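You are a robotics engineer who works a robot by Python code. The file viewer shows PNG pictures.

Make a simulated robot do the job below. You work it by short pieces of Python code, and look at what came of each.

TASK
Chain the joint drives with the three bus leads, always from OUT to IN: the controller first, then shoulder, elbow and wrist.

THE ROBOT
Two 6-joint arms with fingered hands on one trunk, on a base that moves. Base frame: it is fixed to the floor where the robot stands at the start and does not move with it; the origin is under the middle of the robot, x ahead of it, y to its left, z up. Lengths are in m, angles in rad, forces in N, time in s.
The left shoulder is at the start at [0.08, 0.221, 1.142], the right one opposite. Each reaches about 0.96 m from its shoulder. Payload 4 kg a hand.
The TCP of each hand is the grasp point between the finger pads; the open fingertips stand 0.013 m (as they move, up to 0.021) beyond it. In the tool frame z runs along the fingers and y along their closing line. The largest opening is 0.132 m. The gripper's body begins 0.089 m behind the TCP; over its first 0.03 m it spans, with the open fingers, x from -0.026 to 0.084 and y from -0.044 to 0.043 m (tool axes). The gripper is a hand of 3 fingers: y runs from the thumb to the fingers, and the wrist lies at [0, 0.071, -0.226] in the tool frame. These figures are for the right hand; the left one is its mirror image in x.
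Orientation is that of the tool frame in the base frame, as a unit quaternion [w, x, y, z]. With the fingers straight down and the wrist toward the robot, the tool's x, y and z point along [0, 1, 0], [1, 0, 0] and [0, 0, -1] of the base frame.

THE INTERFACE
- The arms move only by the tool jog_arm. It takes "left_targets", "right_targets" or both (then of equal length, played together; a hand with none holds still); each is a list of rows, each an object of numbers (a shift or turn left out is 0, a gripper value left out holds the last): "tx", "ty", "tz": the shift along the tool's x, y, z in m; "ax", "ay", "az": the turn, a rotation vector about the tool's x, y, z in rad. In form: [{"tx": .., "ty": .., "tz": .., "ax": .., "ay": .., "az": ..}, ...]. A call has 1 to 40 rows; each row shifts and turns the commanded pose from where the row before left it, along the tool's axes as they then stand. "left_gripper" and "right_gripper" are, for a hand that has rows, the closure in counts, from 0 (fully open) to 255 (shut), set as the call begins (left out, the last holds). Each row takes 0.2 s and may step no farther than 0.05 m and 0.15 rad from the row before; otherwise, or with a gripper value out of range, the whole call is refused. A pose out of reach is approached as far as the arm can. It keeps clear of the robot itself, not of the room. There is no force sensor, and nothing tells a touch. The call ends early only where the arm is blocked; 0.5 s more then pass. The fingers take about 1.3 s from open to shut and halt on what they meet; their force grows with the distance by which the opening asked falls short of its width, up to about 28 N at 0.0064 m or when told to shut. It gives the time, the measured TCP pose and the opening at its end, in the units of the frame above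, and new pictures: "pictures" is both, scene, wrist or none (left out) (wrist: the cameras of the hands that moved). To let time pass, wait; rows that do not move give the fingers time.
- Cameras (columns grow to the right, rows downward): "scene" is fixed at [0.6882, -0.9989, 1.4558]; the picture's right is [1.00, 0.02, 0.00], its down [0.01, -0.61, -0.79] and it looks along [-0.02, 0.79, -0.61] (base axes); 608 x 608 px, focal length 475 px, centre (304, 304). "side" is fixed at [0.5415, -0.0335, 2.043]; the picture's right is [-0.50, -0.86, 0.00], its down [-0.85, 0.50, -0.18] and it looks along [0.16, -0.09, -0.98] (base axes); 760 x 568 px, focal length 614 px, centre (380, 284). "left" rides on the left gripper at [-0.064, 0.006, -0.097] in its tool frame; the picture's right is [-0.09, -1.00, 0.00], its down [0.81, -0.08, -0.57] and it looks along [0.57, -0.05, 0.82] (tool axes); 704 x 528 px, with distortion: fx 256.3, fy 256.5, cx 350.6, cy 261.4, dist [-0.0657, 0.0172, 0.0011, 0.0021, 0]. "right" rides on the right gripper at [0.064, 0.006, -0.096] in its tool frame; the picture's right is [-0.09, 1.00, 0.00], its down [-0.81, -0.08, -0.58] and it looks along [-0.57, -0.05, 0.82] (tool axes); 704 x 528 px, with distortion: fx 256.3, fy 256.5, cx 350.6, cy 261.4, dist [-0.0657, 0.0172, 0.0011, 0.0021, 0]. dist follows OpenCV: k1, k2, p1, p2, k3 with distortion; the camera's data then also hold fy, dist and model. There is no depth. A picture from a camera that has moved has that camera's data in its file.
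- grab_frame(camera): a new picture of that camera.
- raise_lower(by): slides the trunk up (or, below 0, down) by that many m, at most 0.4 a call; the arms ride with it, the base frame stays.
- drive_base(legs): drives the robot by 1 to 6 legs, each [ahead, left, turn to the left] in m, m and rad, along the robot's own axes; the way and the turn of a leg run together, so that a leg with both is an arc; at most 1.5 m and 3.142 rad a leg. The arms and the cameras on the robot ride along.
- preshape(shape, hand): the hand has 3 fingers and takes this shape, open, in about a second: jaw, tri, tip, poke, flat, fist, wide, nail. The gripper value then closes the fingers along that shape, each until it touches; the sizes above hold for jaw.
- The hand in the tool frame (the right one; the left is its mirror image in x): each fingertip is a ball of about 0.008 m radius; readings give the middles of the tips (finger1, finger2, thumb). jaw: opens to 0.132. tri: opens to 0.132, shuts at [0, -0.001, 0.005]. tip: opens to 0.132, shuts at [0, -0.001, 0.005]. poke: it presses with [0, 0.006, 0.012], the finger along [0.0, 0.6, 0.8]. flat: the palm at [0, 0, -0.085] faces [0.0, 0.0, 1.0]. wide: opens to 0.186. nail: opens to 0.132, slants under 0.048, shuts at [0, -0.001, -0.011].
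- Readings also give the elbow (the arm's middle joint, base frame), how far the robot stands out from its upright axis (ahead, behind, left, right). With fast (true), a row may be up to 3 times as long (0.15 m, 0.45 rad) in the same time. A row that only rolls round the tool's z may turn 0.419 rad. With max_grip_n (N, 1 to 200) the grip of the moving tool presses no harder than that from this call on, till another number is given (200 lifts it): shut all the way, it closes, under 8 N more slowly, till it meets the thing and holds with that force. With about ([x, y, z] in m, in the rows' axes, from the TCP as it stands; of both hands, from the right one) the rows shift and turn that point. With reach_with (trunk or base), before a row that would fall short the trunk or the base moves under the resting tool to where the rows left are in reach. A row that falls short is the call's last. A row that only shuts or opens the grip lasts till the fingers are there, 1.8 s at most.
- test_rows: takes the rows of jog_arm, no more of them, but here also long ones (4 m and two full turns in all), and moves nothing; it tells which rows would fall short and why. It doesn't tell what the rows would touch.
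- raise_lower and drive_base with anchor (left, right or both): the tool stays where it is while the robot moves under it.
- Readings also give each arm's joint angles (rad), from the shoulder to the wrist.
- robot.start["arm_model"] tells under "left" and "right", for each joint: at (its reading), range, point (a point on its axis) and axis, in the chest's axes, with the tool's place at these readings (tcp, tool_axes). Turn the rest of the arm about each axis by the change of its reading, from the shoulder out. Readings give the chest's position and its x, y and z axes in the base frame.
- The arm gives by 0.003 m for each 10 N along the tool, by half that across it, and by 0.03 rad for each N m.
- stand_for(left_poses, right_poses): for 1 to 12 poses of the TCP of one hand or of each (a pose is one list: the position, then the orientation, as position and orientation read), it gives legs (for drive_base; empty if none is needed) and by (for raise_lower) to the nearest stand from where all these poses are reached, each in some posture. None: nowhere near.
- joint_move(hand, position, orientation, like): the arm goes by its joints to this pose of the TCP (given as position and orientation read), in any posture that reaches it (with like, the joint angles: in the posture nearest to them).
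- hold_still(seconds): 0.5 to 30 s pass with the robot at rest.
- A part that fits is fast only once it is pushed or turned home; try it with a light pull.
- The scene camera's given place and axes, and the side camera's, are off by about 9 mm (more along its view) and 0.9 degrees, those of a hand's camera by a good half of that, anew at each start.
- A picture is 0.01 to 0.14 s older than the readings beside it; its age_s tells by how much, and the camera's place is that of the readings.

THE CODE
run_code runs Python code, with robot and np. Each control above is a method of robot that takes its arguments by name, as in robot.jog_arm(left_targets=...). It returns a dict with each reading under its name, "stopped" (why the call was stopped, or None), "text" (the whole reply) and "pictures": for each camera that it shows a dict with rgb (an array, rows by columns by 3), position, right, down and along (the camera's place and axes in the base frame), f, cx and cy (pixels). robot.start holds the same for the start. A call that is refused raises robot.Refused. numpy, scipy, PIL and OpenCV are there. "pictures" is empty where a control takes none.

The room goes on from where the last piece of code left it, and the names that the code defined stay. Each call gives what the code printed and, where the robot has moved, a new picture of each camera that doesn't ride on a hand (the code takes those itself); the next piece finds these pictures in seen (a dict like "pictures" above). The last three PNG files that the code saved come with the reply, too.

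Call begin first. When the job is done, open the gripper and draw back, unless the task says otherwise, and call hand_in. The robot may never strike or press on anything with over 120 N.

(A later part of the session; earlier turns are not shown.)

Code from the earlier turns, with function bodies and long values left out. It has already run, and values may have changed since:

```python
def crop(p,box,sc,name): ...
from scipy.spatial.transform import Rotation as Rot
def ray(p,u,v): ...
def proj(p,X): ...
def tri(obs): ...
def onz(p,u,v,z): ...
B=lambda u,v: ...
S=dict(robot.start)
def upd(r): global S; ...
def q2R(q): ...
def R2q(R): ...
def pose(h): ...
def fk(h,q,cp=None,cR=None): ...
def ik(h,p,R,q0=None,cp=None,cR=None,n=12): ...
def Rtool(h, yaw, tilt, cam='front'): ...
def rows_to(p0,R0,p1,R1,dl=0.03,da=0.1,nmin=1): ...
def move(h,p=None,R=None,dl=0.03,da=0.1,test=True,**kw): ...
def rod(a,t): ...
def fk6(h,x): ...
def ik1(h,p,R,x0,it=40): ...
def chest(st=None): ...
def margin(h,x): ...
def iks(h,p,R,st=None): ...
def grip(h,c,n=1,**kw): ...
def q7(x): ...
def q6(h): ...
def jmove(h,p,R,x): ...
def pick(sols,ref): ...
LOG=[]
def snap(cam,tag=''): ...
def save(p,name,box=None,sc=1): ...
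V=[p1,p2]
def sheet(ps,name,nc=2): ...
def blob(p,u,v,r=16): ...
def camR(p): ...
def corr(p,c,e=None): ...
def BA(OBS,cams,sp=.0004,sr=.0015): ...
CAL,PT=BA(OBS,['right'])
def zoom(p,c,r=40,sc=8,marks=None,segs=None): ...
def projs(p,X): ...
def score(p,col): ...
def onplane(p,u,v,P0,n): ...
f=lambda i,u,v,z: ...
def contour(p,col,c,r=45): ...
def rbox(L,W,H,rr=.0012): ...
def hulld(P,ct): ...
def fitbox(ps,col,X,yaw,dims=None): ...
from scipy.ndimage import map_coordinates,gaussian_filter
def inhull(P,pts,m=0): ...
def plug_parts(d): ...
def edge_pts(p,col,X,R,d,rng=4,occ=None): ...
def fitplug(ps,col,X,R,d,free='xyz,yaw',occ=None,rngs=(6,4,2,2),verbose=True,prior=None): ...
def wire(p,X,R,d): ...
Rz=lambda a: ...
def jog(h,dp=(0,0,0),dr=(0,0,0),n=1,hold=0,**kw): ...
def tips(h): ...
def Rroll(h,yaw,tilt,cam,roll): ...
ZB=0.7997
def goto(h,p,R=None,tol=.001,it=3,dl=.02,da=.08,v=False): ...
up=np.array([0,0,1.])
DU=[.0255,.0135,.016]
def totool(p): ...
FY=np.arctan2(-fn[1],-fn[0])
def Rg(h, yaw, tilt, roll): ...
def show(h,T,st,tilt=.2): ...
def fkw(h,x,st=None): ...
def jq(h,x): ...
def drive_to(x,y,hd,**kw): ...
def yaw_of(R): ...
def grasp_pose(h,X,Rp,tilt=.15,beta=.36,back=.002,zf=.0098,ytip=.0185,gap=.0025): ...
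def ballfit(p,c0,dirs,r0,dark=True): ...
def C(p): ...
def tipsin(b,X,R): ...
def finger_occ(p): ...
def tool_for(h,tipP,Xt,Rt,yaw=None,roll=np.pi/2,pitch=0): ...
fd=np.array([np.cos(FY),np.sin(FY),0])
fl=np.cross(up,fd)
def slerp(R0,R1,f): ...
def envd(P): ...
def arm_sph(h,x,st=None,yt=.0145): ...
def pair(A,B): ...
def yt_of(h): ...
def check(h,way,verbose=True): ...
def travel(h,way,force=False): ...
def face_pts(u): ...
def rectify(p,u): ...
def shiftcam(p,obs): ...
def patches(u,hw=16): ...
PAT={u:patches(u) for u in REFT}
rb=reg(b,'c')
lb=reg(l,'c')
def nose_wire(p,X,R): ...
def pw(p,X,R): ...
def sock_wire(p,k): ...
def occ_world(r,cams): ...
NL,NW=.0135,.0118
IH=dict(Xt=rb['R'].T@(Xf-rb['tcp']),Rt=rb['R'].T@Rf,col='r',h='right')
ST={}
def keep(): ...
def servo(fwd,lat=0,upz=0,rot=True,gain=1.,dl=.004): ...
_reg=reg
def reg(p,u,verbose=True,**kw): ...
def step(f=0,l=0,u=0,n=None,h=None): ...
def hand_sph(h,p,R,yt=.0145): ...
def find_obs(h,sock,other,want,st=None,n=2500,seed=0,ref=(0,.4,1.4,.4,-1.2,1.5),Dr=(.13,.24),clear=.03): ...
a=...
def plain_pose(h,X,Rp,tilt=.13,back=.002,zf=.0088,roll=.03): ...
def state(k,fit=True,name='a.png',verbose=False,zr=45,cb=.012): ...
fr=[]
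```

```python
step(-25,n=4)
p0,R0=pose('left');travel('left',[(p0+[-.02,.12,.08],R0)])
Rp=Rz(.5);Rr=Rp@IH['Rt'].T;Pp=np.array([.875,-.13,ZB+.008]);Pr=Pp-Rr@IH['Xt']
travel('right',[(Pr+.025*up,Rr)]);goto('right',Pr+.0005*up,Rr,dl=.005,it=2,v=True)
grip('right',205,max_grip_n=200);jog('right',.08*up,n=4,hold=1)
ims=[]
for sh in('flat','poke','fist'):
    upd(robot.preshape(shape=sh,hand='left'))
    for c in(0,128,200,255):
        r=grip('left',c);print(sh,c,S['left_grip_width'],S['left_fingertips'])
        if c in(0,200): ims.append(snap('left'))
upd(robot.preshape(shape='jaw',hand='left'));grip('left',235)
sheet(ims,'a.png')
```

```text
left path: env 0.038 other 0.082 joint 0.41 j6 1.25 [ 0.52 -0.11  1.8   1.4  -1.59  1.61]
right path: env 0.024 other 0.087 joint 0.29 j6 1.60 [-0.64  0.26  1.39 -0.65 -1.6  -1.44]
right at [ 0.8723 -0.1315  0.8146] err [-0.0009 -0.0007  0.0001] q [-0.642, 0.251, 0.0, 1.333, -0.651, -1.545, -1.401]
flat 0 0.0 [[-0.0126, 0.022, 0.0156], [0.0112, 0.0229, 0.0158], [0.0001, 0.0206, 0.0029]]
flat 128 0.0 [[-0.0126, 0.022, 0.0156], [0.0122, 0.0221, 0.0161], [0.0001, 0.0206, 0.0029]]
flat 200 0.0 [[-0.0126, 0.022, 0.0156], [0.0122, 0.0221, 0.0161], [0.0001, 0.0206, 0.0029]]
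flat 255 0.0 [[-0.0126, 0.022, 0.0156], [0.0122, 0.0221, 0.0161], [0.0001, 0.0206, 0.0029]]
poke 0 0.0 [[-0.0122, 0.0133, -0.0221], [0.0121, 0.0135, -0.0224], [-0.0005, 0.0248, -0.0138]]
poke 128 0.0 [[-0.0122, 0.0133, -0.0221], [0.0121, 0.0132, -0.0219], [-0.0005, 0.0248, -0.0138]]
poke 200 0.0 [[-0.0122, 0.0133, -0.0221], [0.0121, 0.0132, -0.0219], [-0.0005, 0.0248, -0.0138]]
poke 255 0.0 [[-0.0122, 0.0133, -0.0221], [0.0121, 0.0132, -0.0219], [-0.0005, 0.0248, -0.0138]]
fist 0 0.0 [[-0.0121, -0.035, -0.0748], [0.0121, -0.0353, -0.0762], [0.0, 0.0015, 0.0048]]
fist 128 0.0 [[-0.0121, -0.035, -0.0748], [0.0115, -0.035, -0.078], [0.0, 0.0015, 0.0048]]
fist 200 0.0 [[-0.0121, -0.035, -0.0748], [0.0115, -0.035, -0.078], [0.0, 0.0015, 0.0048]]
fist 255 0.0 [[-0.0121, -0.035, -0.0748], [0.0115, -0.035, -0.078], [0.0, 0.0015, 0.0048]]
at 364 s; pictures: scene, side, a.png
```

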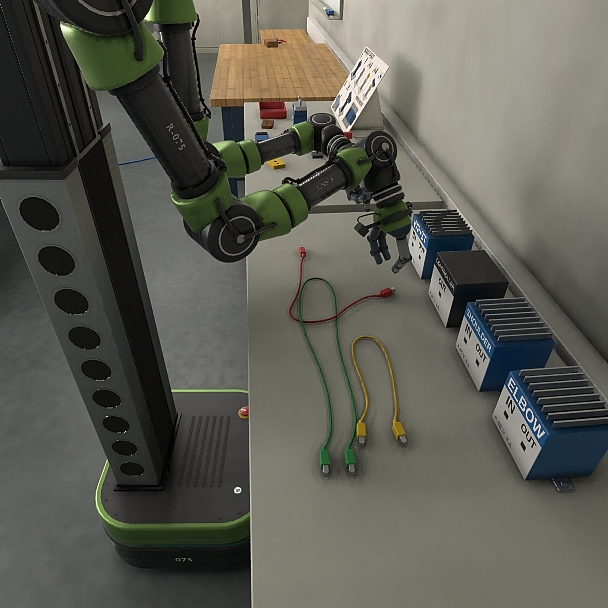

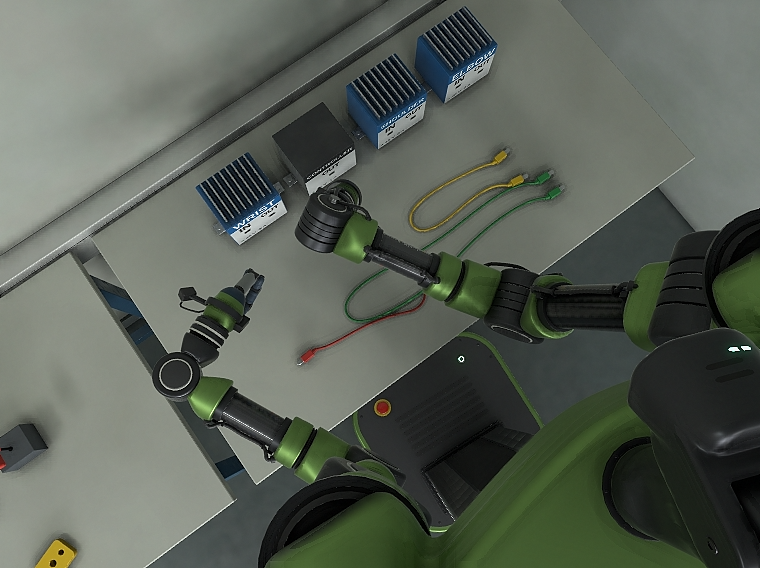

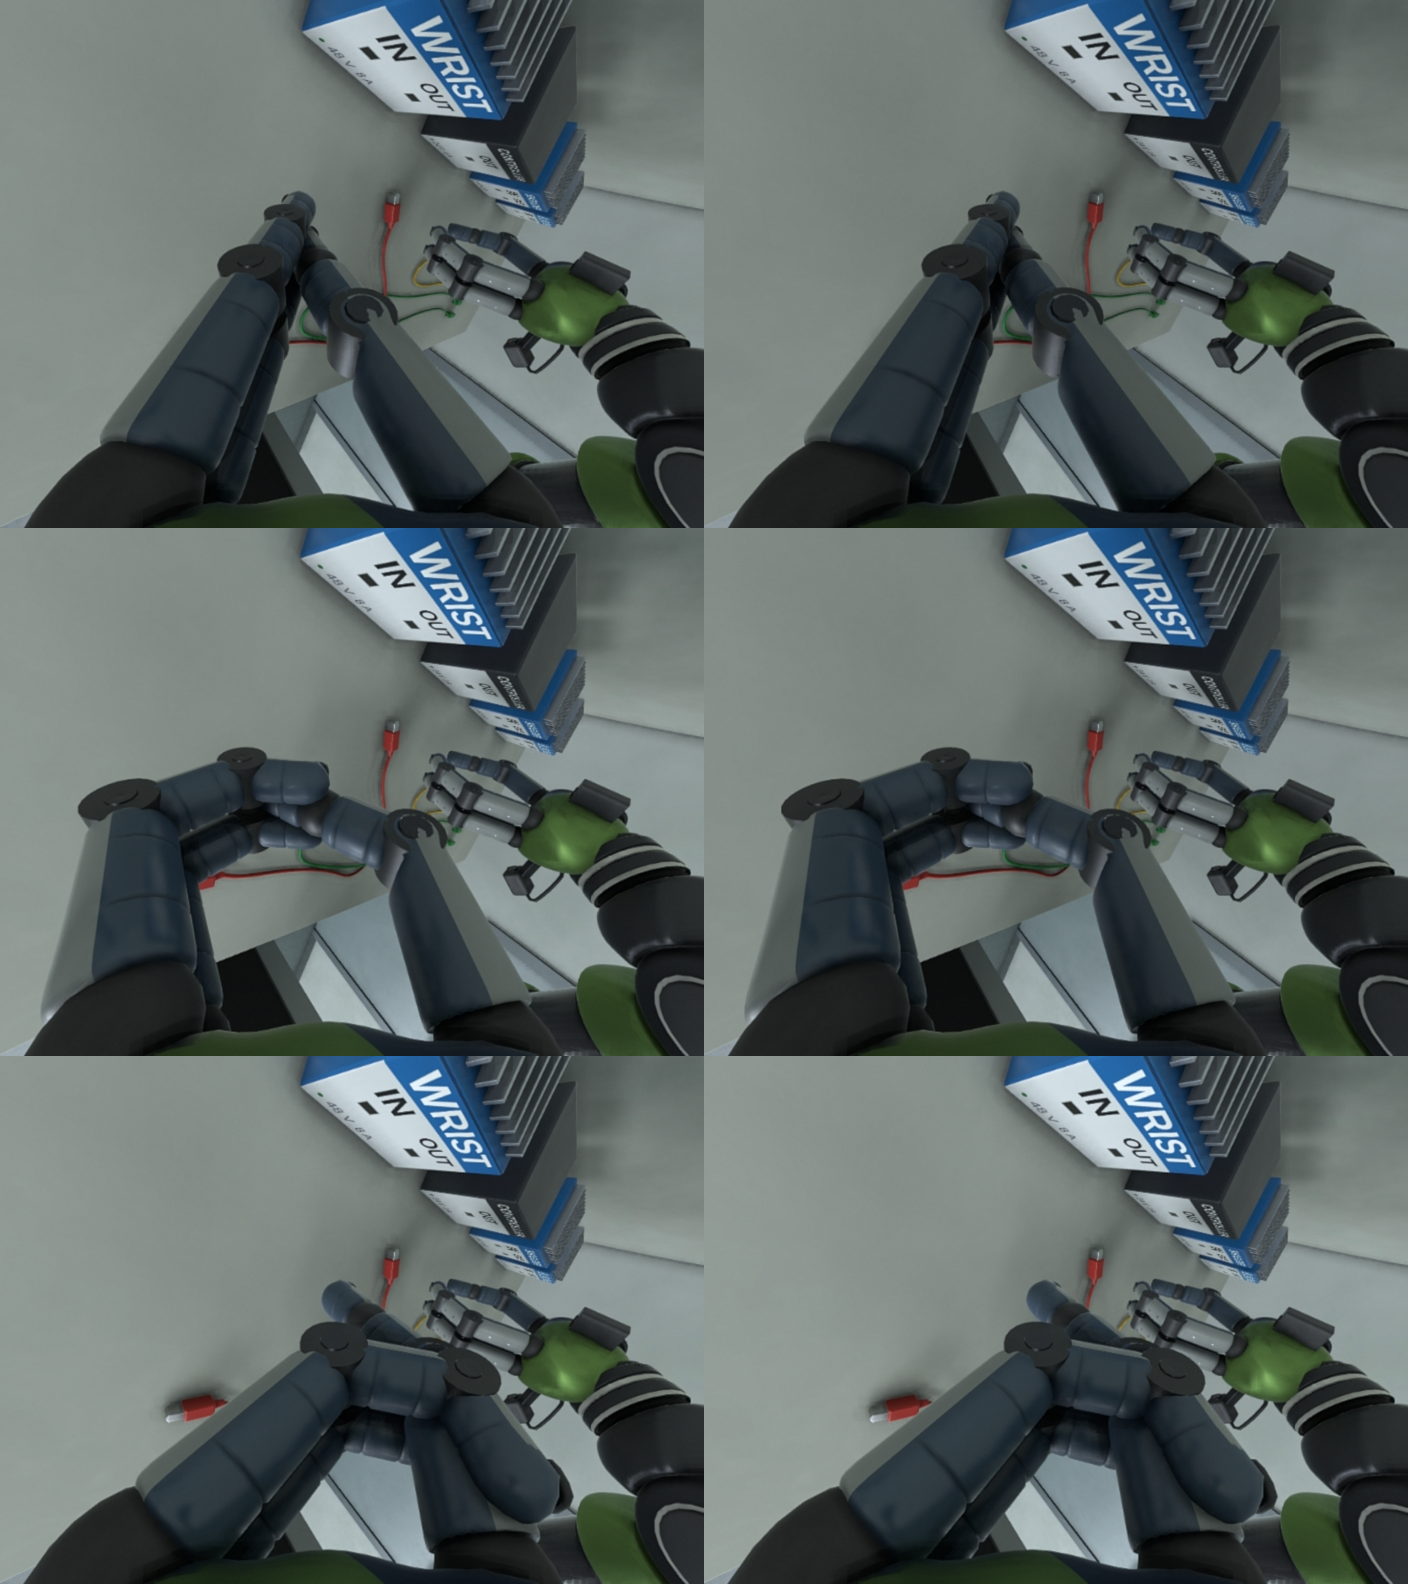

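```python
SK={'w':['wIN','wOUT'],'c':['cOUT'],'s':['sIN','sOUT'],'e':['eIN','eOUT']}
for u in PAT:
    FP=face_pts(u);PAT[u]=[(i,j) for i,j in PAT[u] if all(max(abs((FP[i,j]-PT[k])@fl)-.0068,abs((FP[i,j]-PT[k])@up)-.005)>.0075 for k in SK[u])]
def sock_bounds(q,k):
    t=np.arange(-.012,.012,.00005);g=q['rgb'][...,0].astype(float);out=[]
    for a_,b_,w in((fl,up,.002),(up,fl,.004)):
        P=PT[k]+t[:,None,None]*a_+np.linspace(-w,w,9)[None,:,None]*b_;Q=projs(q,P.reshape(-1,3))
        y=(map_coordinates(g,[Q[:,1],Q[:,0]],order=3).reshape(len(t),9)).mean(1);lo=np.median(y[np.abs(t)<.002])
        for sg in(-1,1):
            e0=.0068 if a_ is fl else .0049;m=(t*sg>e0-.003)&(t*sg<e0+.003);hi=np.median(y[(t*sg>e0+.003)&(t*sg<e0+.0045)])
            out.append(sg*(e0-.003+np.clip((hi-y[m])/(hi-lo),-.1,1.1).sum()*.00005))
    return np.array(out)*1000
import io,contextlib
for u,k,pics in(('c','cOUT',[V[3],V[4],V[5],V[6],V[7],V[8],LOG[rb['id']],LOG[lb['id']],LOG[a['id']]]),('s','sIN',[V[2],V[3],V[4],V[5],V[6],V[7],V[8],LOG[a['id']]])):
  for p_ in pics:
    with contextlib.redirect_stdout(io.StringIO()) as bf: q=_reg(C(p_),u)
    v=(q['position']-PT[k])@np.c_[fd,fl,up]
    print(k,p_['id'],'view tan left %.2f up %.2f D %.2f'%(v[1]/-v[0],v[2]/-v[0],np.linalg.norm(v)),'right,left,bottom,top',sock_bounds(q,k).round(2),bf.getvalue()[:30].strip())
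```

```text
cOUT 3 view tan left -1.47 up 0.81 D 0.39 right,left,bottom,top [-6.14  7.14 -4.76  4.69] reg right 61 med px 0.06 [ 1.2
cOUT 4 view tan left -1.06 up 0.90 D 0.30 right,left,bottom,top [-6.24  6.98 -4.71  4.47] reg right 122 med px 0.04 [ 0.
cOUT 5 view tan left -0.39 up 0.81 D 0.30 right,left,bottom,top [-6.57  6.73 -4.71  4.51] reg right 108 med px 0.03 [-0.
cOUT 6 view tan left -0.11 up 0.86 D 0.25 right,left,bottom,top [-6.67  6.71 -4.78  4.48] reg right 126 med px 0.02 [-0.
cOUT 7 view tan left -0.17 up 0.89 D 0.30 right,left,bottom,top [-6.66  6.74 -4.75  4.59] reg right 104 med px 0.04 [ 0.
cOUT 8 view tan left -1.02 up 0.89 D 0.32 right,left,bottom,top [-6.43  7.   -4.86  4.76] reg right 29 med px 0.05 [-0.3
cOUT 82 view tan left -0.54 up 0.46 D 0.21 right,left,bottom,top [-6.61  6.84 -4.65  4.79] reg right 112 med px 0.04 [ 1.
cOUT 83 view tan left 0.50 up 2.11 D 0.15 right,left,bottom,top [-7.12  6.57 -5.32  3.95] reg left 72 med px 0.08 [-1.9
cOUT 98 view tan left 0.28 up 0.69 D 0.17 right,left,bottom,top [-6.8   6.3  -4.83  4.59] reg right 93 med px 0.05 [-0.6
sIN 2 view tan left -0.62 up 0.97 D 0.35 right,left,bottom,top [-6.45  6.91 -4.87  4.6 ] reg right 152 med px 0.04 [ 0.
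sIN 3 view tan left -0.71 up 0.80 D 0.29 right,left,bottom,top [-6.34  6.82 -4.78  4.55] reg right 153 med px 0.05 [ 1.
sIN 4 view tan left -0.20 up 0.89 D 0.24 right,left,bottom,top [-6.63  6.71 -4.81  4.57] reg right 153 med px 0.02 [ 0.
sIN 5 view tan left 0.30 up 0.80 D 0.29 right,left,bottom,top [-6.74  6.46 -4.64  4.5 ] reg right 151 med px 0.04 [-0.
sIN 6 view tan left 0.69 up 0.85 D 0.28 right,left,bottom,top [-6.96  6.29 -4.74  4.54] reg right 120 med px 0.06 [ 0.
sIN 7 view tan left 0.50 up 0.89 D 0.32 right,left,bottom,top [-6.88  6.43 -4.81  4.56] reg right 56 med px 0.06 [ 0.6
sIN 8 view tan left -0.22 up 0.89 D 0.26 right,left,bottom,top [-6.7   6.78 -4.86  4.66] reg right 27 med px 0.05 [-0.9
sIN 98 view tan left 1.38 up 0.69 D 0.25 right,left,bottom,top [-7.19  6.12 -4.73  4.64] reg right 98 med px 0.05 [ 0.9
at 364 s; pictures: none, as the robot has not moved
```

```python
PT0={k:v.copy() for k,v in PT.items()}
for k in('wIN','wOUT','cOUT','sIN','sOUT','eIN','eOUT'): PT[k]=PT0[k]+.00025*up
grip('right',228);print(S['right_grip_width'],S['right_fingertips'])
R=Rg('right',FY,.12,np.radians(77))
travel('right',[([.89,-.19,.90],slerp(pose('right')[1],R,.6)),([.91,-.20,.865],R)])
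goto('right',[.91,-.20,.853],R,dl=.004,v=True);z0=pose('right')[0][2]
for i in range(1,16):
    jog('right',(0,0,-.001),hold=2);q=C(snap('right'))
    print(i,'lag %.1f'%((q['tcp'][2]-z0)*1000+i),'tcp z %.1f'%((q['tcp'][2]-ZB)*1000),'thumb z %.1f'%((q['tcp']+q['R']@q['tips'][2]-ZB)[2]*1000),S['right_grip_width'])
    if (q['tcp'][2]-z0)*1000+i>2.8: break
qq=reg(q,'c');print('thumb under socket',(PT['cOUT']-qq['tcp']-qq['R']@q['tips'][2])[2],'roll',np.degrees(np.arcsin(qq['R'][2,1])))
save(q,'a.png');jog('right',.04*up,n=3);
```

```text
0.0144 [[0.0117, 0.0143, 0.0053], [-0.0125, 0.0148, 0.005], [-0.0005, -0.0158, 0.0034]]
right path: env 0.019 other 0.110 joint 0.30 j6 1.43 [ 0.05  0.25  1.15  0.66 -1.43 -1.7 ]
right at [ 0.9095 -0.2002  0.8527] err [-0.0005 -0.0002 -0.0003] q [0.054, 0.251, 0.0, 1.122, 0.661, -1.401, -1.724]
1 lag 0.8 tcp z 52.8 thumb z 36.7 0.0139
2 lag 0.6 tcp z 51.6 thumb z 35.4 0.0139
3 lag -0.4 tcp z 49.6 thumb z 33.5 0.0139
4 lag 0.3 tcp z 49.3 thumb z 33.1 0.0139
5 lag 0.9 tcp z 48.9 thumb z 32.7 0.0139
6 lag 1.1 tcp z 48.1 thumb z 32.0 0.0139
7 lag 0.5 tcp z 46.5 thumb z 30.4 0.0136
8 lag 1.9 tcp z 46.9 thumb z 30.7 0.0143
9 lag 2.3 tcp z 46.3 thumb z 30.9 0.0144
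10 lag 3.2 tcp z 46.2 thumb z 29.9 0.0144
reg right 68 med px 0.06 [ 0.8  2.1 -0.5 -2.1  0.9 -0.8]
thumb under socket 0.015058423942068095 roll 76.31240667283897
at 384 s; pictures: scene, side, a.png
```

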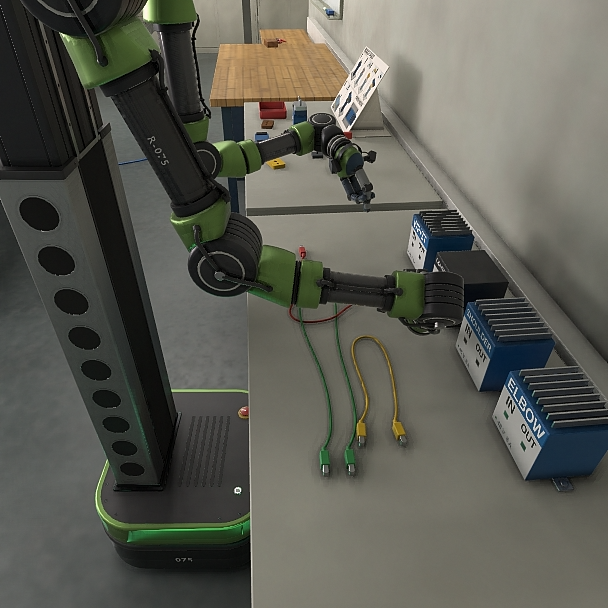

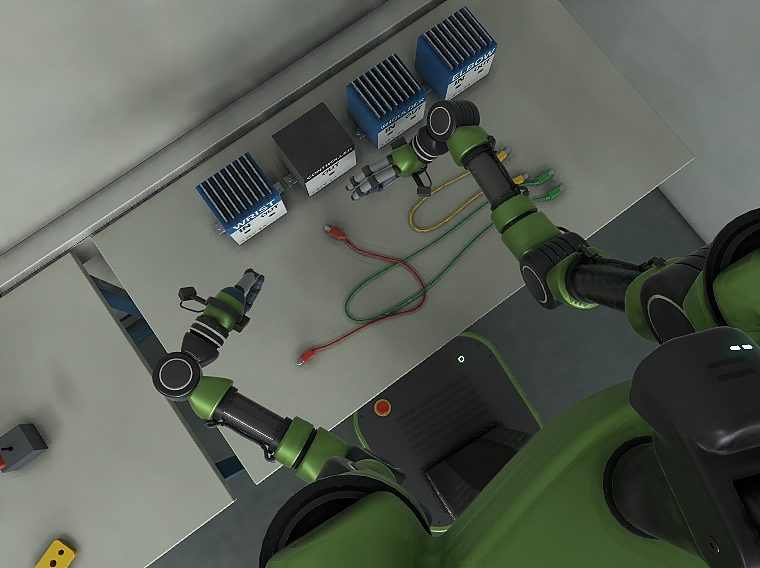

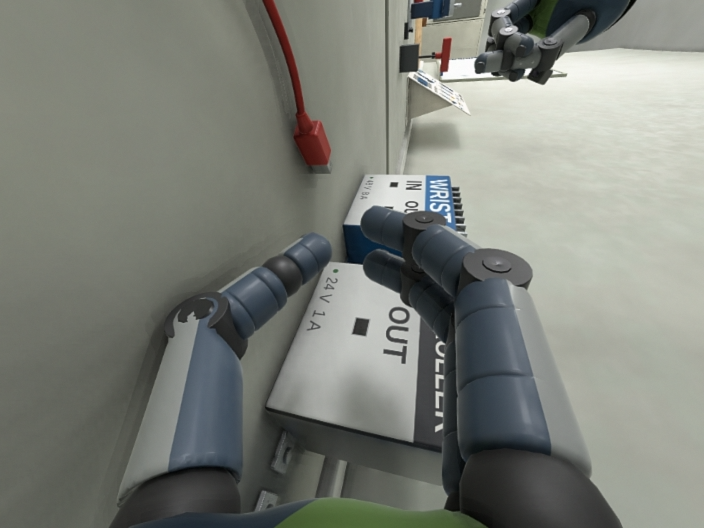

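```python
def locate(p,col,X0,yaw0,show=False,rngs=(10,6,3,2)):
    return fitplug([p],col,np.r_[X0[:2],ZB+.008],Rz(yaw0),DU,'xy,yaw',rngs=rngs)[:2]
def slant_pick(h,col,X,Rp,beta=.26,tilt=.13,back=.0025,force=14,lift=.02):
    grip(h,218,max_grip_n=200);yt=np.mean([S[h+'_fingertips'][0][1],S[h+'_fingertips'][1][1]])
    kw=dict(tilt=tilt,beta=beta,back=back,zf=.0078,ytip=yt,gap=.0015)
    G,R=grasp_pose(h,X,Rp,**kw)
    if not travel(h,[(G-.028*R[:,2],R)]): return False
    goto(h,G-.028*R[:,2],R,it=1);a=C(snap(h));X,Rp=locate(a,col,X,yaw_of(Rp))
    G,R=grasp_pose(h,X,Rp,**kw)
    goto(h,G-.009*R[:,2]+.001*R[:,1],R,dl=.008,it=1)
    for it in range(2):
        a=C(snap(h));X,Rp,_=fitplug([a],col,X,Rp,DU,'xy,yaw',occ=[finger_occ(a)],verbose=False)
        G,_R=grasp_pose(h,X,Rp,**kw);d=G-a['tcp']
        if it==0: d[2]+=.003
        else: d[2]-=.001
        jog(h,d,n=3,hold=2)
    b=C(snap(h));X,Rp,_=fitplug([b],col,X,Rp,DU,'xy,yaw',occ=[finger_occ(b)],verbose=False);print('before',tipsin(b,X,Rp).round(1).tolist())
    grip(h,255,max_grip_n=force)
    c=C(snap(h));X,Rp,_=fitplug([c],col,X,Rp,DU,'xy,yaw',occ=[finger_occ(c)]);print('closed',tipsin(c,X,Rp).round(1).tolist(),S[h+'_grip_width'])
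    IH.update(Xt=c['R'].T@(X-c['tcp']),Rt=c['R'].T@Rp,col=col,h=h,roll=np.radians(88.5)*(1 if h=='right' else -1))
    jog(h,lift*up,n=4,hold=3);d=C(snap(h));print('lifted',S[h+'_grip_width'])
    sheet([zoom(q,(350,240),60,4) for q in(b,c)]+[zoom(d,(350,240),60,4,segs=pw(totool(d),IH['Xt'],IH['Rt']))],'a.png',3)
    return True
R=Rg('right',.5,.15,-.2)
travel('right',[([.88,-.17,.90],slerp(pose('right')[1],R,.5)),([.865,-.135,.865],R)]);upd(robot.hold_still(seconds=.5))
a=C(snap('right'));X,Rp=locate(a,'r',[.875,-.13],.5)
slant_pick('right','r',X,Rp)
```

```text
right path: env 0.040 other 0.056 joint 0.27 j6 1.49 [-0.77  0.27  1.39 -0.91 -1.74 -1.36]
X [ 0.8776 -0.1294  0.8077] ypr [0.5536 0.     0.    ] d [0.0255 0.0135 0.016 ] n 66 med 0.21
right path: env 0.026 other 0.034 joint 0.30 j6 1.69 [-0.79  0.29  1.27 -0.96 -1.69 -1.33]
X [ 0.8778 -0.1291  0.8077] ypr [0.5891 0.     0.    ] d [0.0255 0.0135 0.016 ] n 122 med 0.24
before [[-13.6, 15.6, 1.0], [9.6, 17.2, 3.1], [-2.7, -17.7, 12.5]]
X [ 0.88   -0.1291  0.8077] ypr [0.6552 0.     0.    ] d [0.0255 0.0135 0.016 ] n 59 med 0.36
closed [[-14.5, 14.6, 0.9], [9.3, 14.7, 5.2], [-4.5, -10.3, 12.3]] 0.0114
lifted 0.0104
at 403 s; pictures: scene, side, a.png
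```

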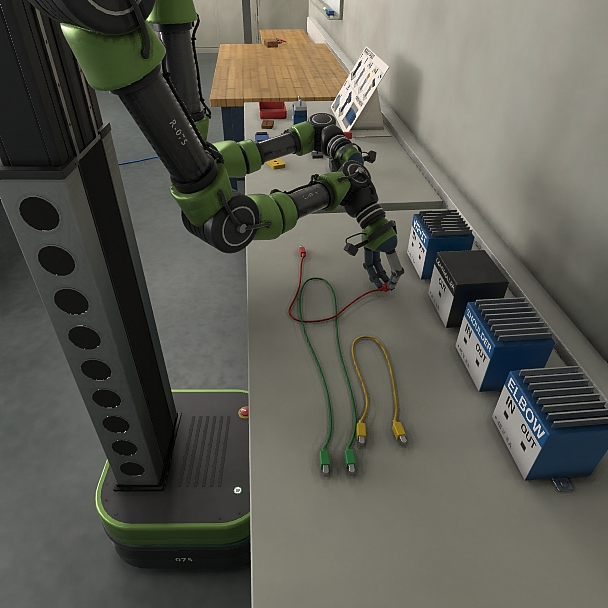

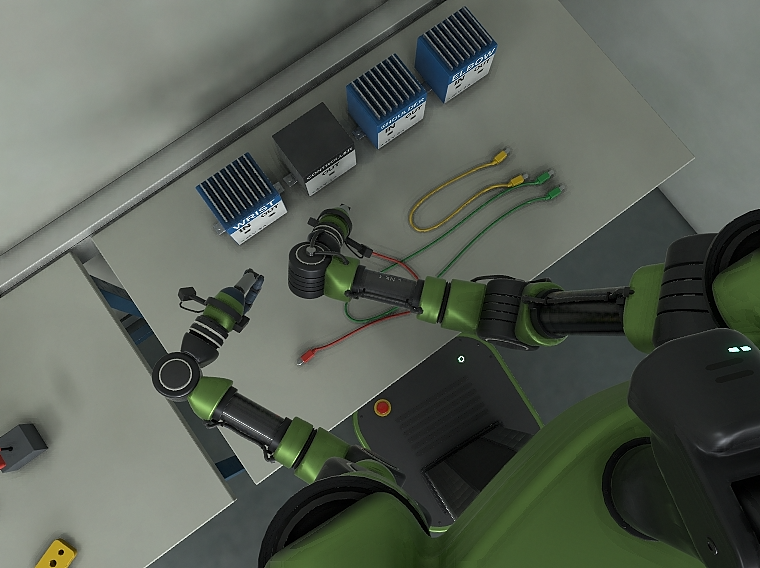

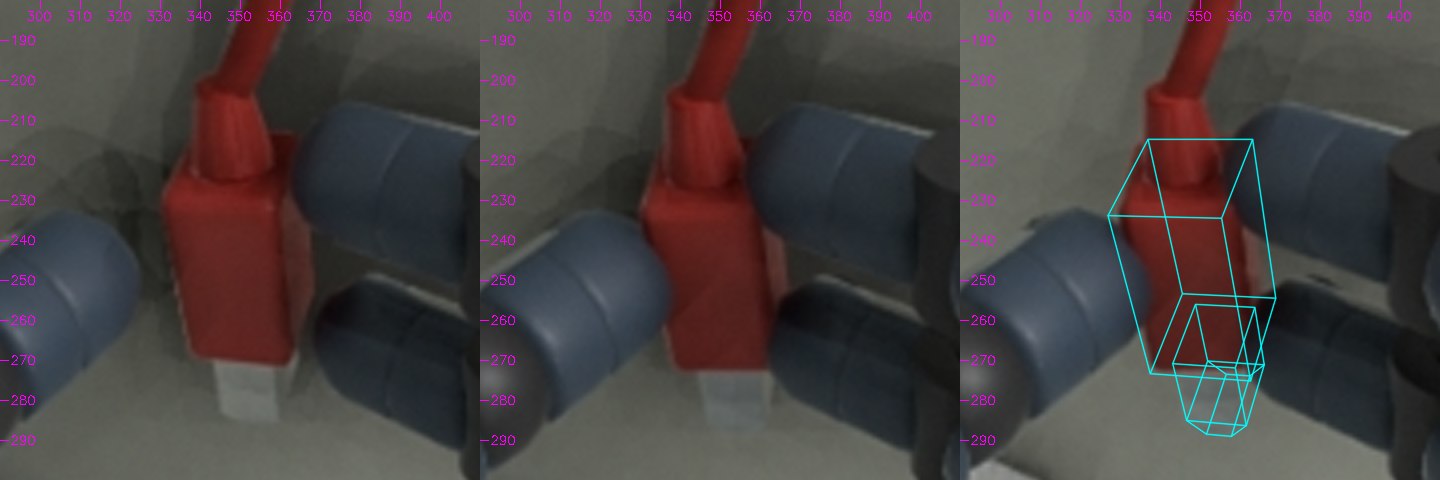

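```python
def own_fit(h='right'):
    d=totool(C(snap(h)));X0,R0=IH['Xt'],IH['Rt']
    # work in a frame where the plug's first guess is the identity
    q=dict(d);q['position']=R0.T@(d['position']-X0)
    for k in('right','down','along'): q[k]=R0.T@d[k]
    pr=lambda Xn,Rn:np.r_[Xn/[.003,.003,.001],Rot.from_matrix(Rn).as_rotvec()/[.2,.03,.1]]
    X,R,_=fitplug([q],IH['col'],np.zeros(3),np.eye(3),DU,'xyz,yaw,roll,pitch',occ=[finger_occ(d)],rngs=(4,2,2),prior=pr,verbose=False)
    IH['Xt'],IH['Rt']=X0+R0@X,R0@R;print('own fit shift',(X*1000).round(1),np.degrees(Rot.from_matrix(R).as_rotvec()).round(1));report();return d
def report():
    Rt=IH['Rt'];print('in-grasp roll %.1f tilt %.1f'%(np.degrees(np.arcsin(-Rt[1,2])),np.degrees(np.arcsin(Rt[2,0]))),'tips',((np.array(S[IH['h']+'_fingertips'])-IH['Xt'])@Rt*1000).round(1).tolist())
report();d=own_fit()
sheet([zoom(d,(350,245),50,7),zoom(d,(350,245),50,7,segs=pw(d,IH['Xt'],IH['Rt']))],'a.png')
```

```text
in-grasp roll 14.8 tilt 6.6 tips [[-15.0, 14.0, 1.4], [9.3, 14.7, 5.2], [-4.8, -11.4, 10.0]]
own fit shift [-2.4  0.6  2.2] [-9.4  0.2 -1.7]
in-grasp roll 5.3 tilt 7.1 tips [[-12.9, 13.0, 1.3], [11.3, 13.7, 5.3], [-2.0, -13.2, 5.7]]
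at 405 s; pictures: a.png
```

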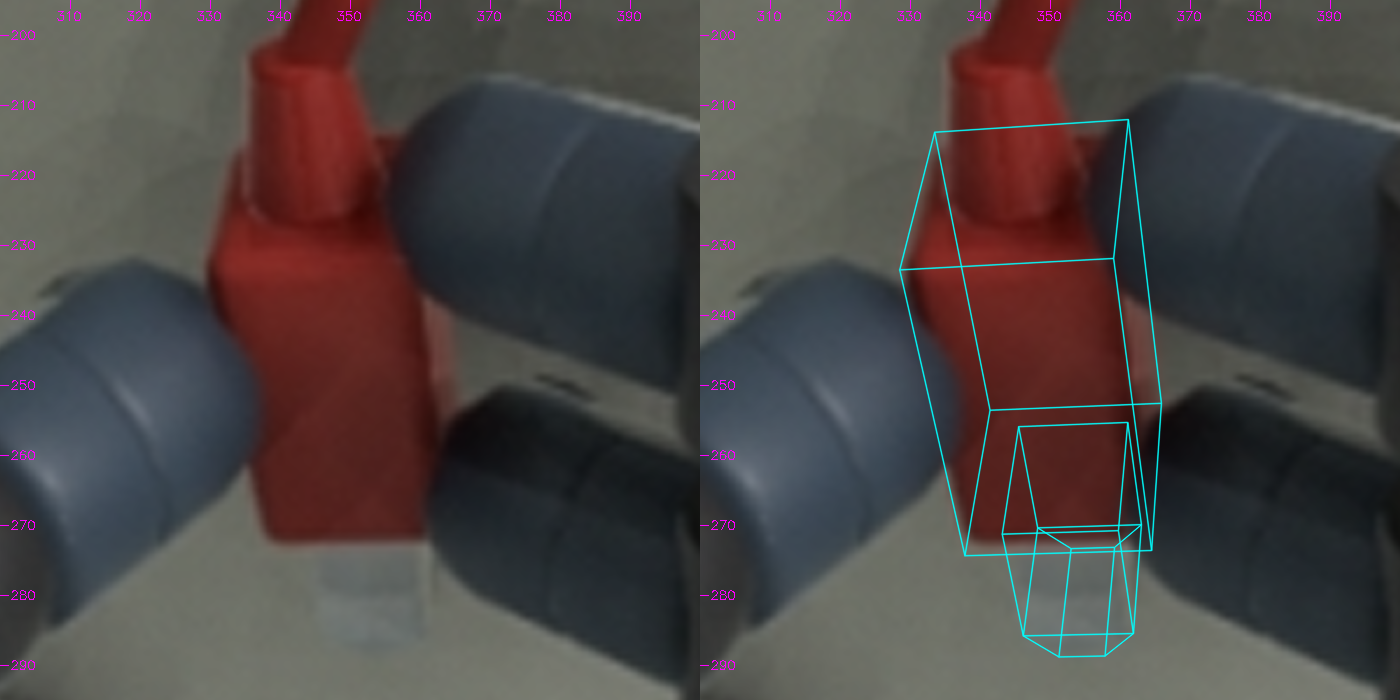

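```python
def put_down(h,P=None,yaw=None,open_to=205):
    p0,R0=pose(h);Rp=R0@IH['Rt'];X=p0+R0@IH['Xt']
    yaw=yaw_of(Rp) if yaw is None else yaw;P=X if P is None else P
    Rr=Rz(yaw)@IH['Rt'].T;Pr=np.r_[P[:2],ZB+.008]-Rr@IH['Xt']
    if not travel(h,[(Pr+.015*up,Rr)]): return None
    goto(h,Pr+.001*up,Rr,dl=.004,it=1)
    grip(h,open_to,max_grip_n=200);jog(h,-.035*pose(h)[1][:,2],n=3,hold=3)
    return locate(C(snap(h)),IH['col'],P,yaw)
X,Rp=put_down('right')
slant_pick('right','r',X,Rp,beta=.315,force=10,back=.002);report();d=own_fit();print(S['right_fingertips'])
```

```text
right path: env 0.016 other 0.039 joint 0.39 j6 1.59 [-0.71  0.27  1.32 -0.8  -1.59 -1.4 ]
X [ 0.8793 -0.1299  0.8077] ypr [0.6388 0.     0.    ] d [0.0255 0.0135 0.016 ] n 117 med 0.10
right path: env 0.025 other 0.036 joint 0.37 j6 1.64 [-0.82  0.28  1.28 -1.02 -1.64 -1.37]
X [ 0.8799 -0.1299  0.8077] ypr [0.6378 0.     0.    ] d [0.0255 0.0135 0.016 ] n 122 med 0.21
before [[-12.3, 15.2, -0.0], [11.1, 17.3, 3.4], [-1.3, -17.0, 13.6]]
X [ 0.8822 -0.1313  0.8077] ypr [0.6782 0.     0.    ] d [0.0255 0.0135 0.016 ] n 59 med 0.10
closed [[-12.9, 13.8, 1.3], [11.4, 14.2, 4.0], [-1.4, -10.9, 11.8]] 0.0103
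lifted 0.0099
in-grasp roll 17.9 tilt 6.8 tips [[-12.9, 13.8, 1.3], [11.4, 14.2, 4.0], [-1.4, -10.9, 11.8]]
own fit shift [-1.   0.5  0.8] [-3.  -2.1 -0.6]
in-grasp roll 14.9 tilt 5.0 tips [[-12.0, 13.1, 1.6], [12.3, 13.6, 3.5], [0.1, -11.9, 10.4]]
[[0.0123, 0.0127, 0.0049], [-0.0121, 0.0132, 0.0051], [-0.0004, -0.0135, 0.004]]
at 425 s; pictures: scene, side, a.png
```

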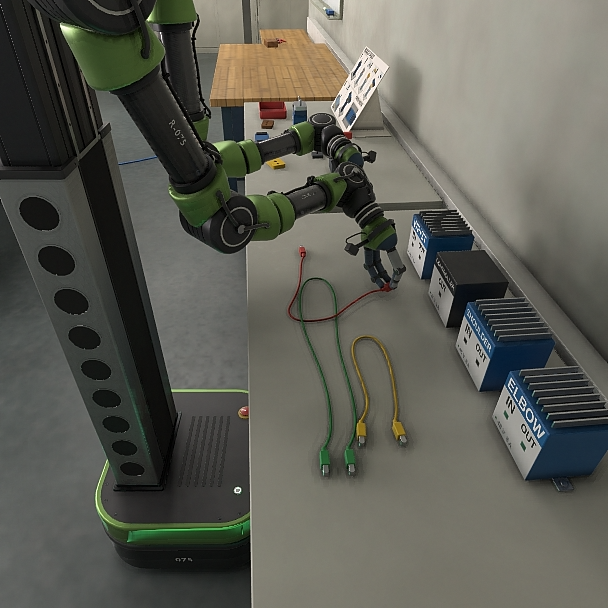

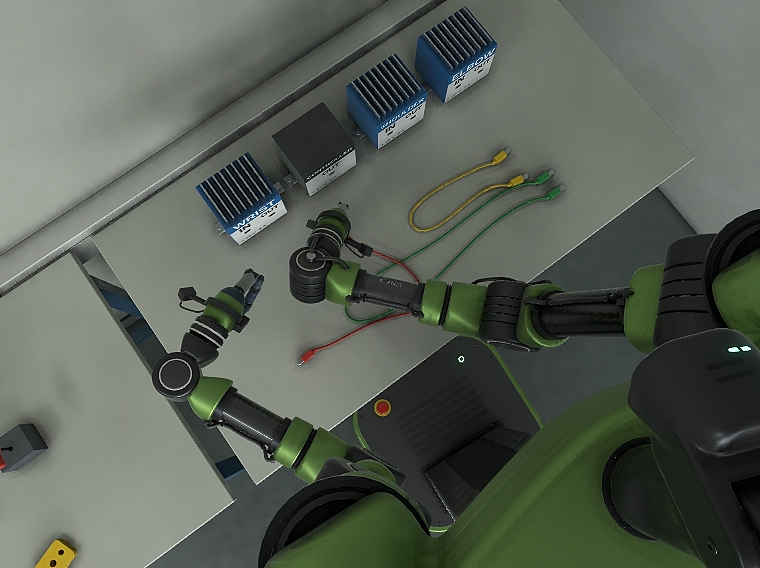

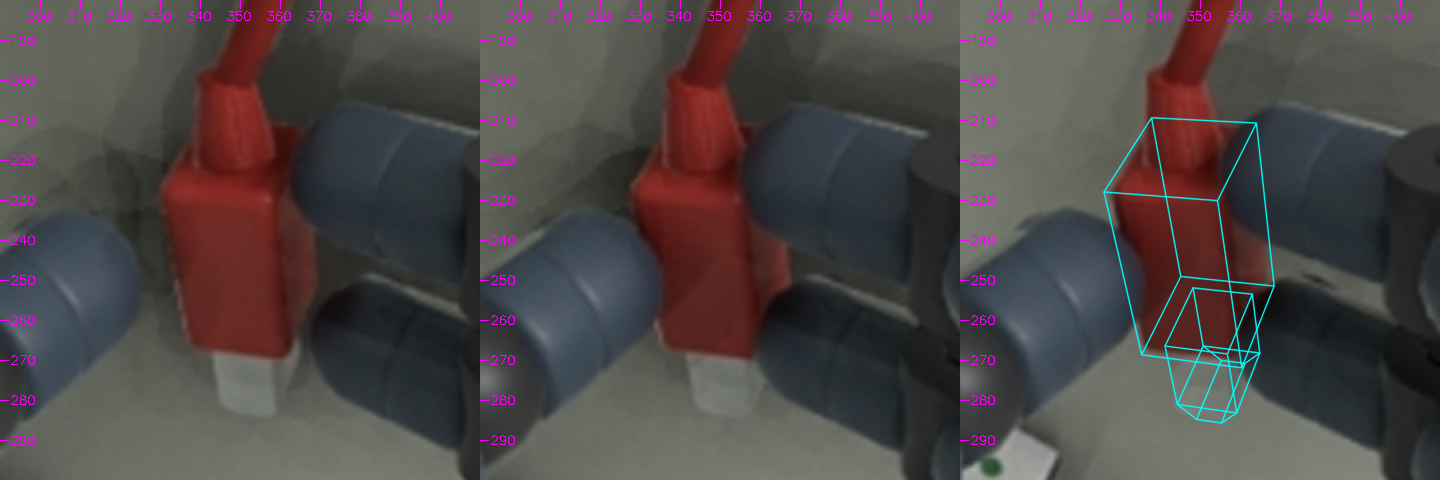

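```python
def pre_pose(k,fwd,upz=0):
    Rp=Rz(FY)@rod([1,0,0],IH['roll']);R=Rp@IH['Rt'].T
    return PT[k]+fwd*fd+upz*up-R@(IH['Xt']+IH['Rt'][:,0]*(DU[0]/2+NL)),R
def obs_for(k,want=(-.4,.3,.87),n=6000,seed=0):
    h=IH['h'];o='left' if h=='right' else 'right'
    oth=[arm_sph(h,pick(iks(h,*pre_pose(k,f,u_)),q6(h))) for f,u_ in((.008,0),(-.03,.01),(-.06,.03))]
    ob=find_obs(o,PT[k],oth,want,n=n,seed=seed);print(len(ob),[(round(b[1],3),b[2].round(2).tolist(),b[5].round(2).tolist()) for b in ob[:2]]);return ob
P1,R1_=pre_pose('cOUT',-.06,.03);p0,R0=pose('right')
ok=travel('right',[((p0+P1)/2+.03*up,slerp(R0,R1_,.5)),(P1,R1_)]);print(S['right_grip_width'])
ob=obs_for('cOUT');o=ob[0];p0,R0=pose('left')
if ok and travel('left',[(o[3]+[-.03,.06,.06],slerp(R0,o[4],.8)),(o[3],o[4])]):
    upd(robot.hold_still(seconds=.5))
    state('cOUT',name=None);keep();servo(-.025,0,.008,dl=.01);state('cOUT',verbose=True,cb=.03);keep();report()
```

```text
right path: env 0.026 other 0.045 joint 0.38 j6 1.52 [ 0.03  0.22  1.27  0.59 -1.52 -1.64]
0.0
79 [(0.179, [-0.31, 0.31, 0.9], [-0.33, 0.08, 1.75, 0.39, -1.49, 1.47]), (0.171, [-0.47, 0.2, 0.86], [-0.44, -0.04, 1.73, 0.06, -1.04, 1.22])]
left path: env 0.037 other 0.033 joint 0.35 j6 1.48 [-0.33  0.08  1.75  0.39 -1.48  1.47]
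tip fwd/left/up [-58.51   0.93  28.07] roll/pitch/yaw deg [-0.1  0.2  0.1] slip [0. 0. 0.] w 0.0 tcp [-85.2  -9.8  30.6]
reg right from memory
reg left 80 med px 0.07 [-1.1 -0.7 -0.7 -4.9  1.5  2.2]
X [ 0.9315 -0.1832  0.8517] ypr [0.1105 0.0011 1.5434] d [0.0255 0.0135 0.016 ] n 6 med 0.00
tip fwd/left/up [-25.82   1.98   7.84] roll/pitch/yaw deg [-0.1  0.1  0.2] slip [0. 0. 0.] w 0.0 tcp [-52.5  -8.7  10.3]
in-grasp roll 14.9 tilt 5.0 tips [[-11.5, 3.8, 4.6], [12.4, 3.5, 6.0], [-0.9, -2.5, 8.9]]
at 443 s; pictures: scene, side, a.png
```

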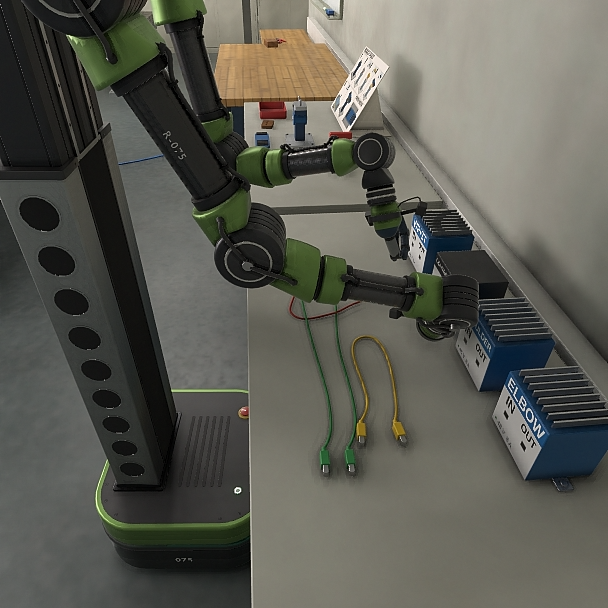

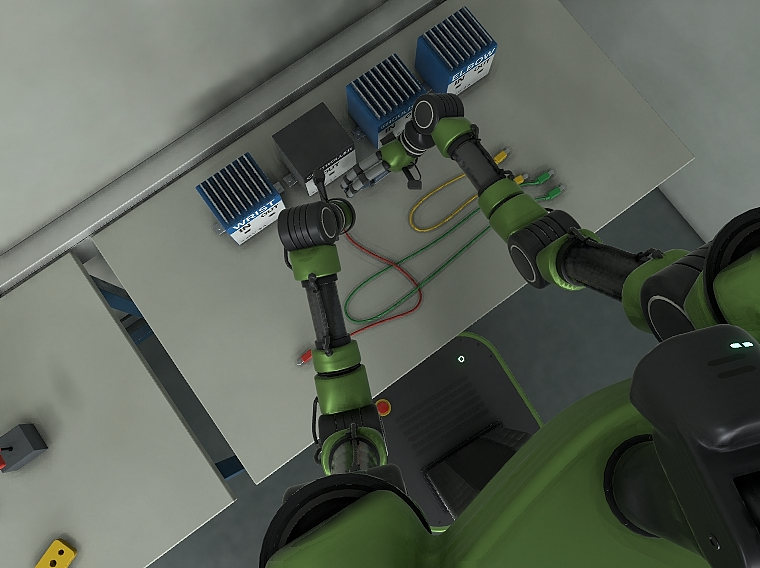

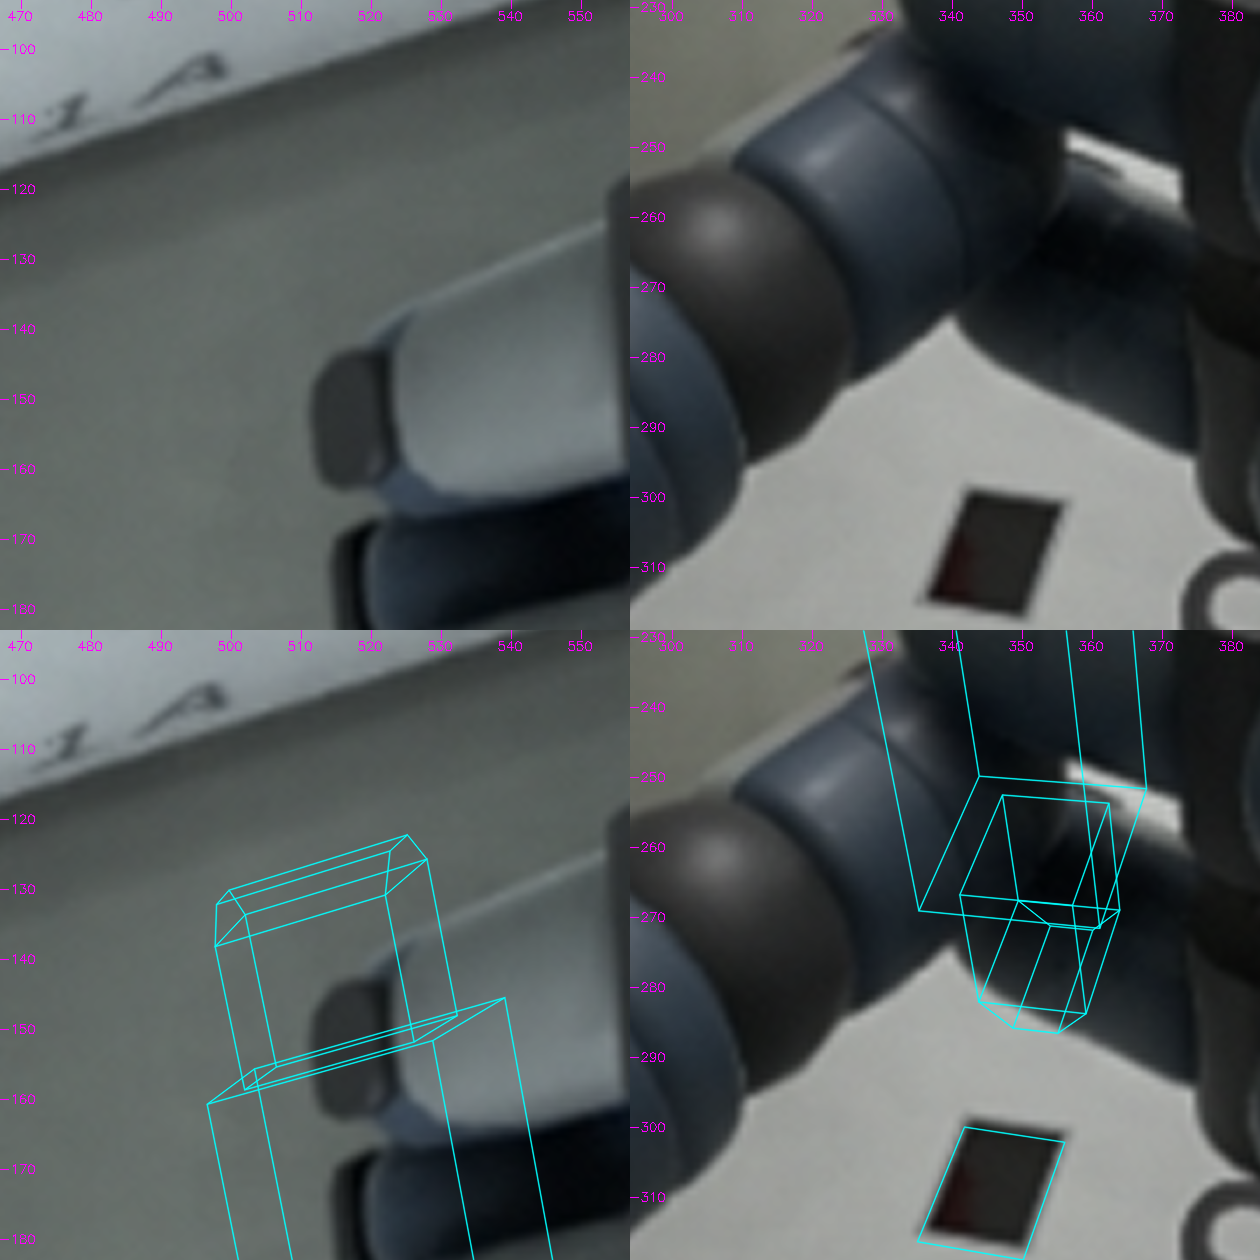

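```python
jog('right',-.04*fd+.05*up-.03*fl,n=4,hold=1)
p0,R0=pose('left');travel('left',[(p0+[-.03,.08,.05],R0)])
pt=totool(C([q for q in LOG if q['cam']=='right' and abs(q['tips'][0][1]-.0165)<1e-4][0]))
ex=np.array([1.,0,0])
for nm,(u,v),x in(('thumb IP',(282.5,275),0),('thumb knuckle face',(195,309),.011),('f1 DIP face',(427.5,219),.0205),('f1 PIP face',(500,264),.023),('f2 DIP face',(420,270),-.0035)):
    print(nm,[onplane(pt,u,v,ex*(x+dx),ex).round(4).tolist() for dx in(-.001,0,.001)])
# the same discs in the first, fully open picture give the link lengths
po=totool(C(LOG[0]))
for nm,(u,v),x in(('thumb IP',(188,276),0),('thumb knuckle face',(152,322),.011),('f1 DIP face',(540,220),.0205),('f1 PIP face',(570,277),.023)):
    print(nm,onplane(po,u,v,ex*x,ex).round(4))
l=C(snap('left'));r_=C(snap('right'));sheet([l,r_],'a.png')
```

```text
left path: env 0.040 other 0.072 joint 0.29 j6 1.54 [-0.13 -0.    2.01  0.46 -1.72  1.38]
thumb IP [[-0.001, -0.0281, -0.0117], [0.0, -0.0276, -0.0131], [0.001, -0.027, -0.0144]]
thumb knuckle face [[0.01, -0.0479, -0.0414], [0.011, -0.0469, -0.0425], [0.012, -0.0459, -0.0435]]
f1 DIP face [[0.0195, 0.0323, -0.0102], [0.0205, 0.0317, -0.0121], [0.0215, 0.0312, -0.0141]]
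f1 PIP face [[0.022, 0.0431, -0.0441], [0.023, 0.0422, -0.0454], [0.024, 0.0414, -0.0467]]
f2 DIP face [[-0.0045, 0.031, -0.0102], [-0.0035, 0.0306, -0.0115], [-0.0025, 0.0303, -0.0128]]
thumb IP [ 0.     -0.0734 -0.009 ]
thumb knuckle face [ 0.011  -0.0589 -0.0473]
f1 DIP face [ 0.0205  0.0693 -0.0188]
f1 PIP face [ 0.023   0.0557 -0.0522]
at 448 s; pictures: scene, side, a.png
```

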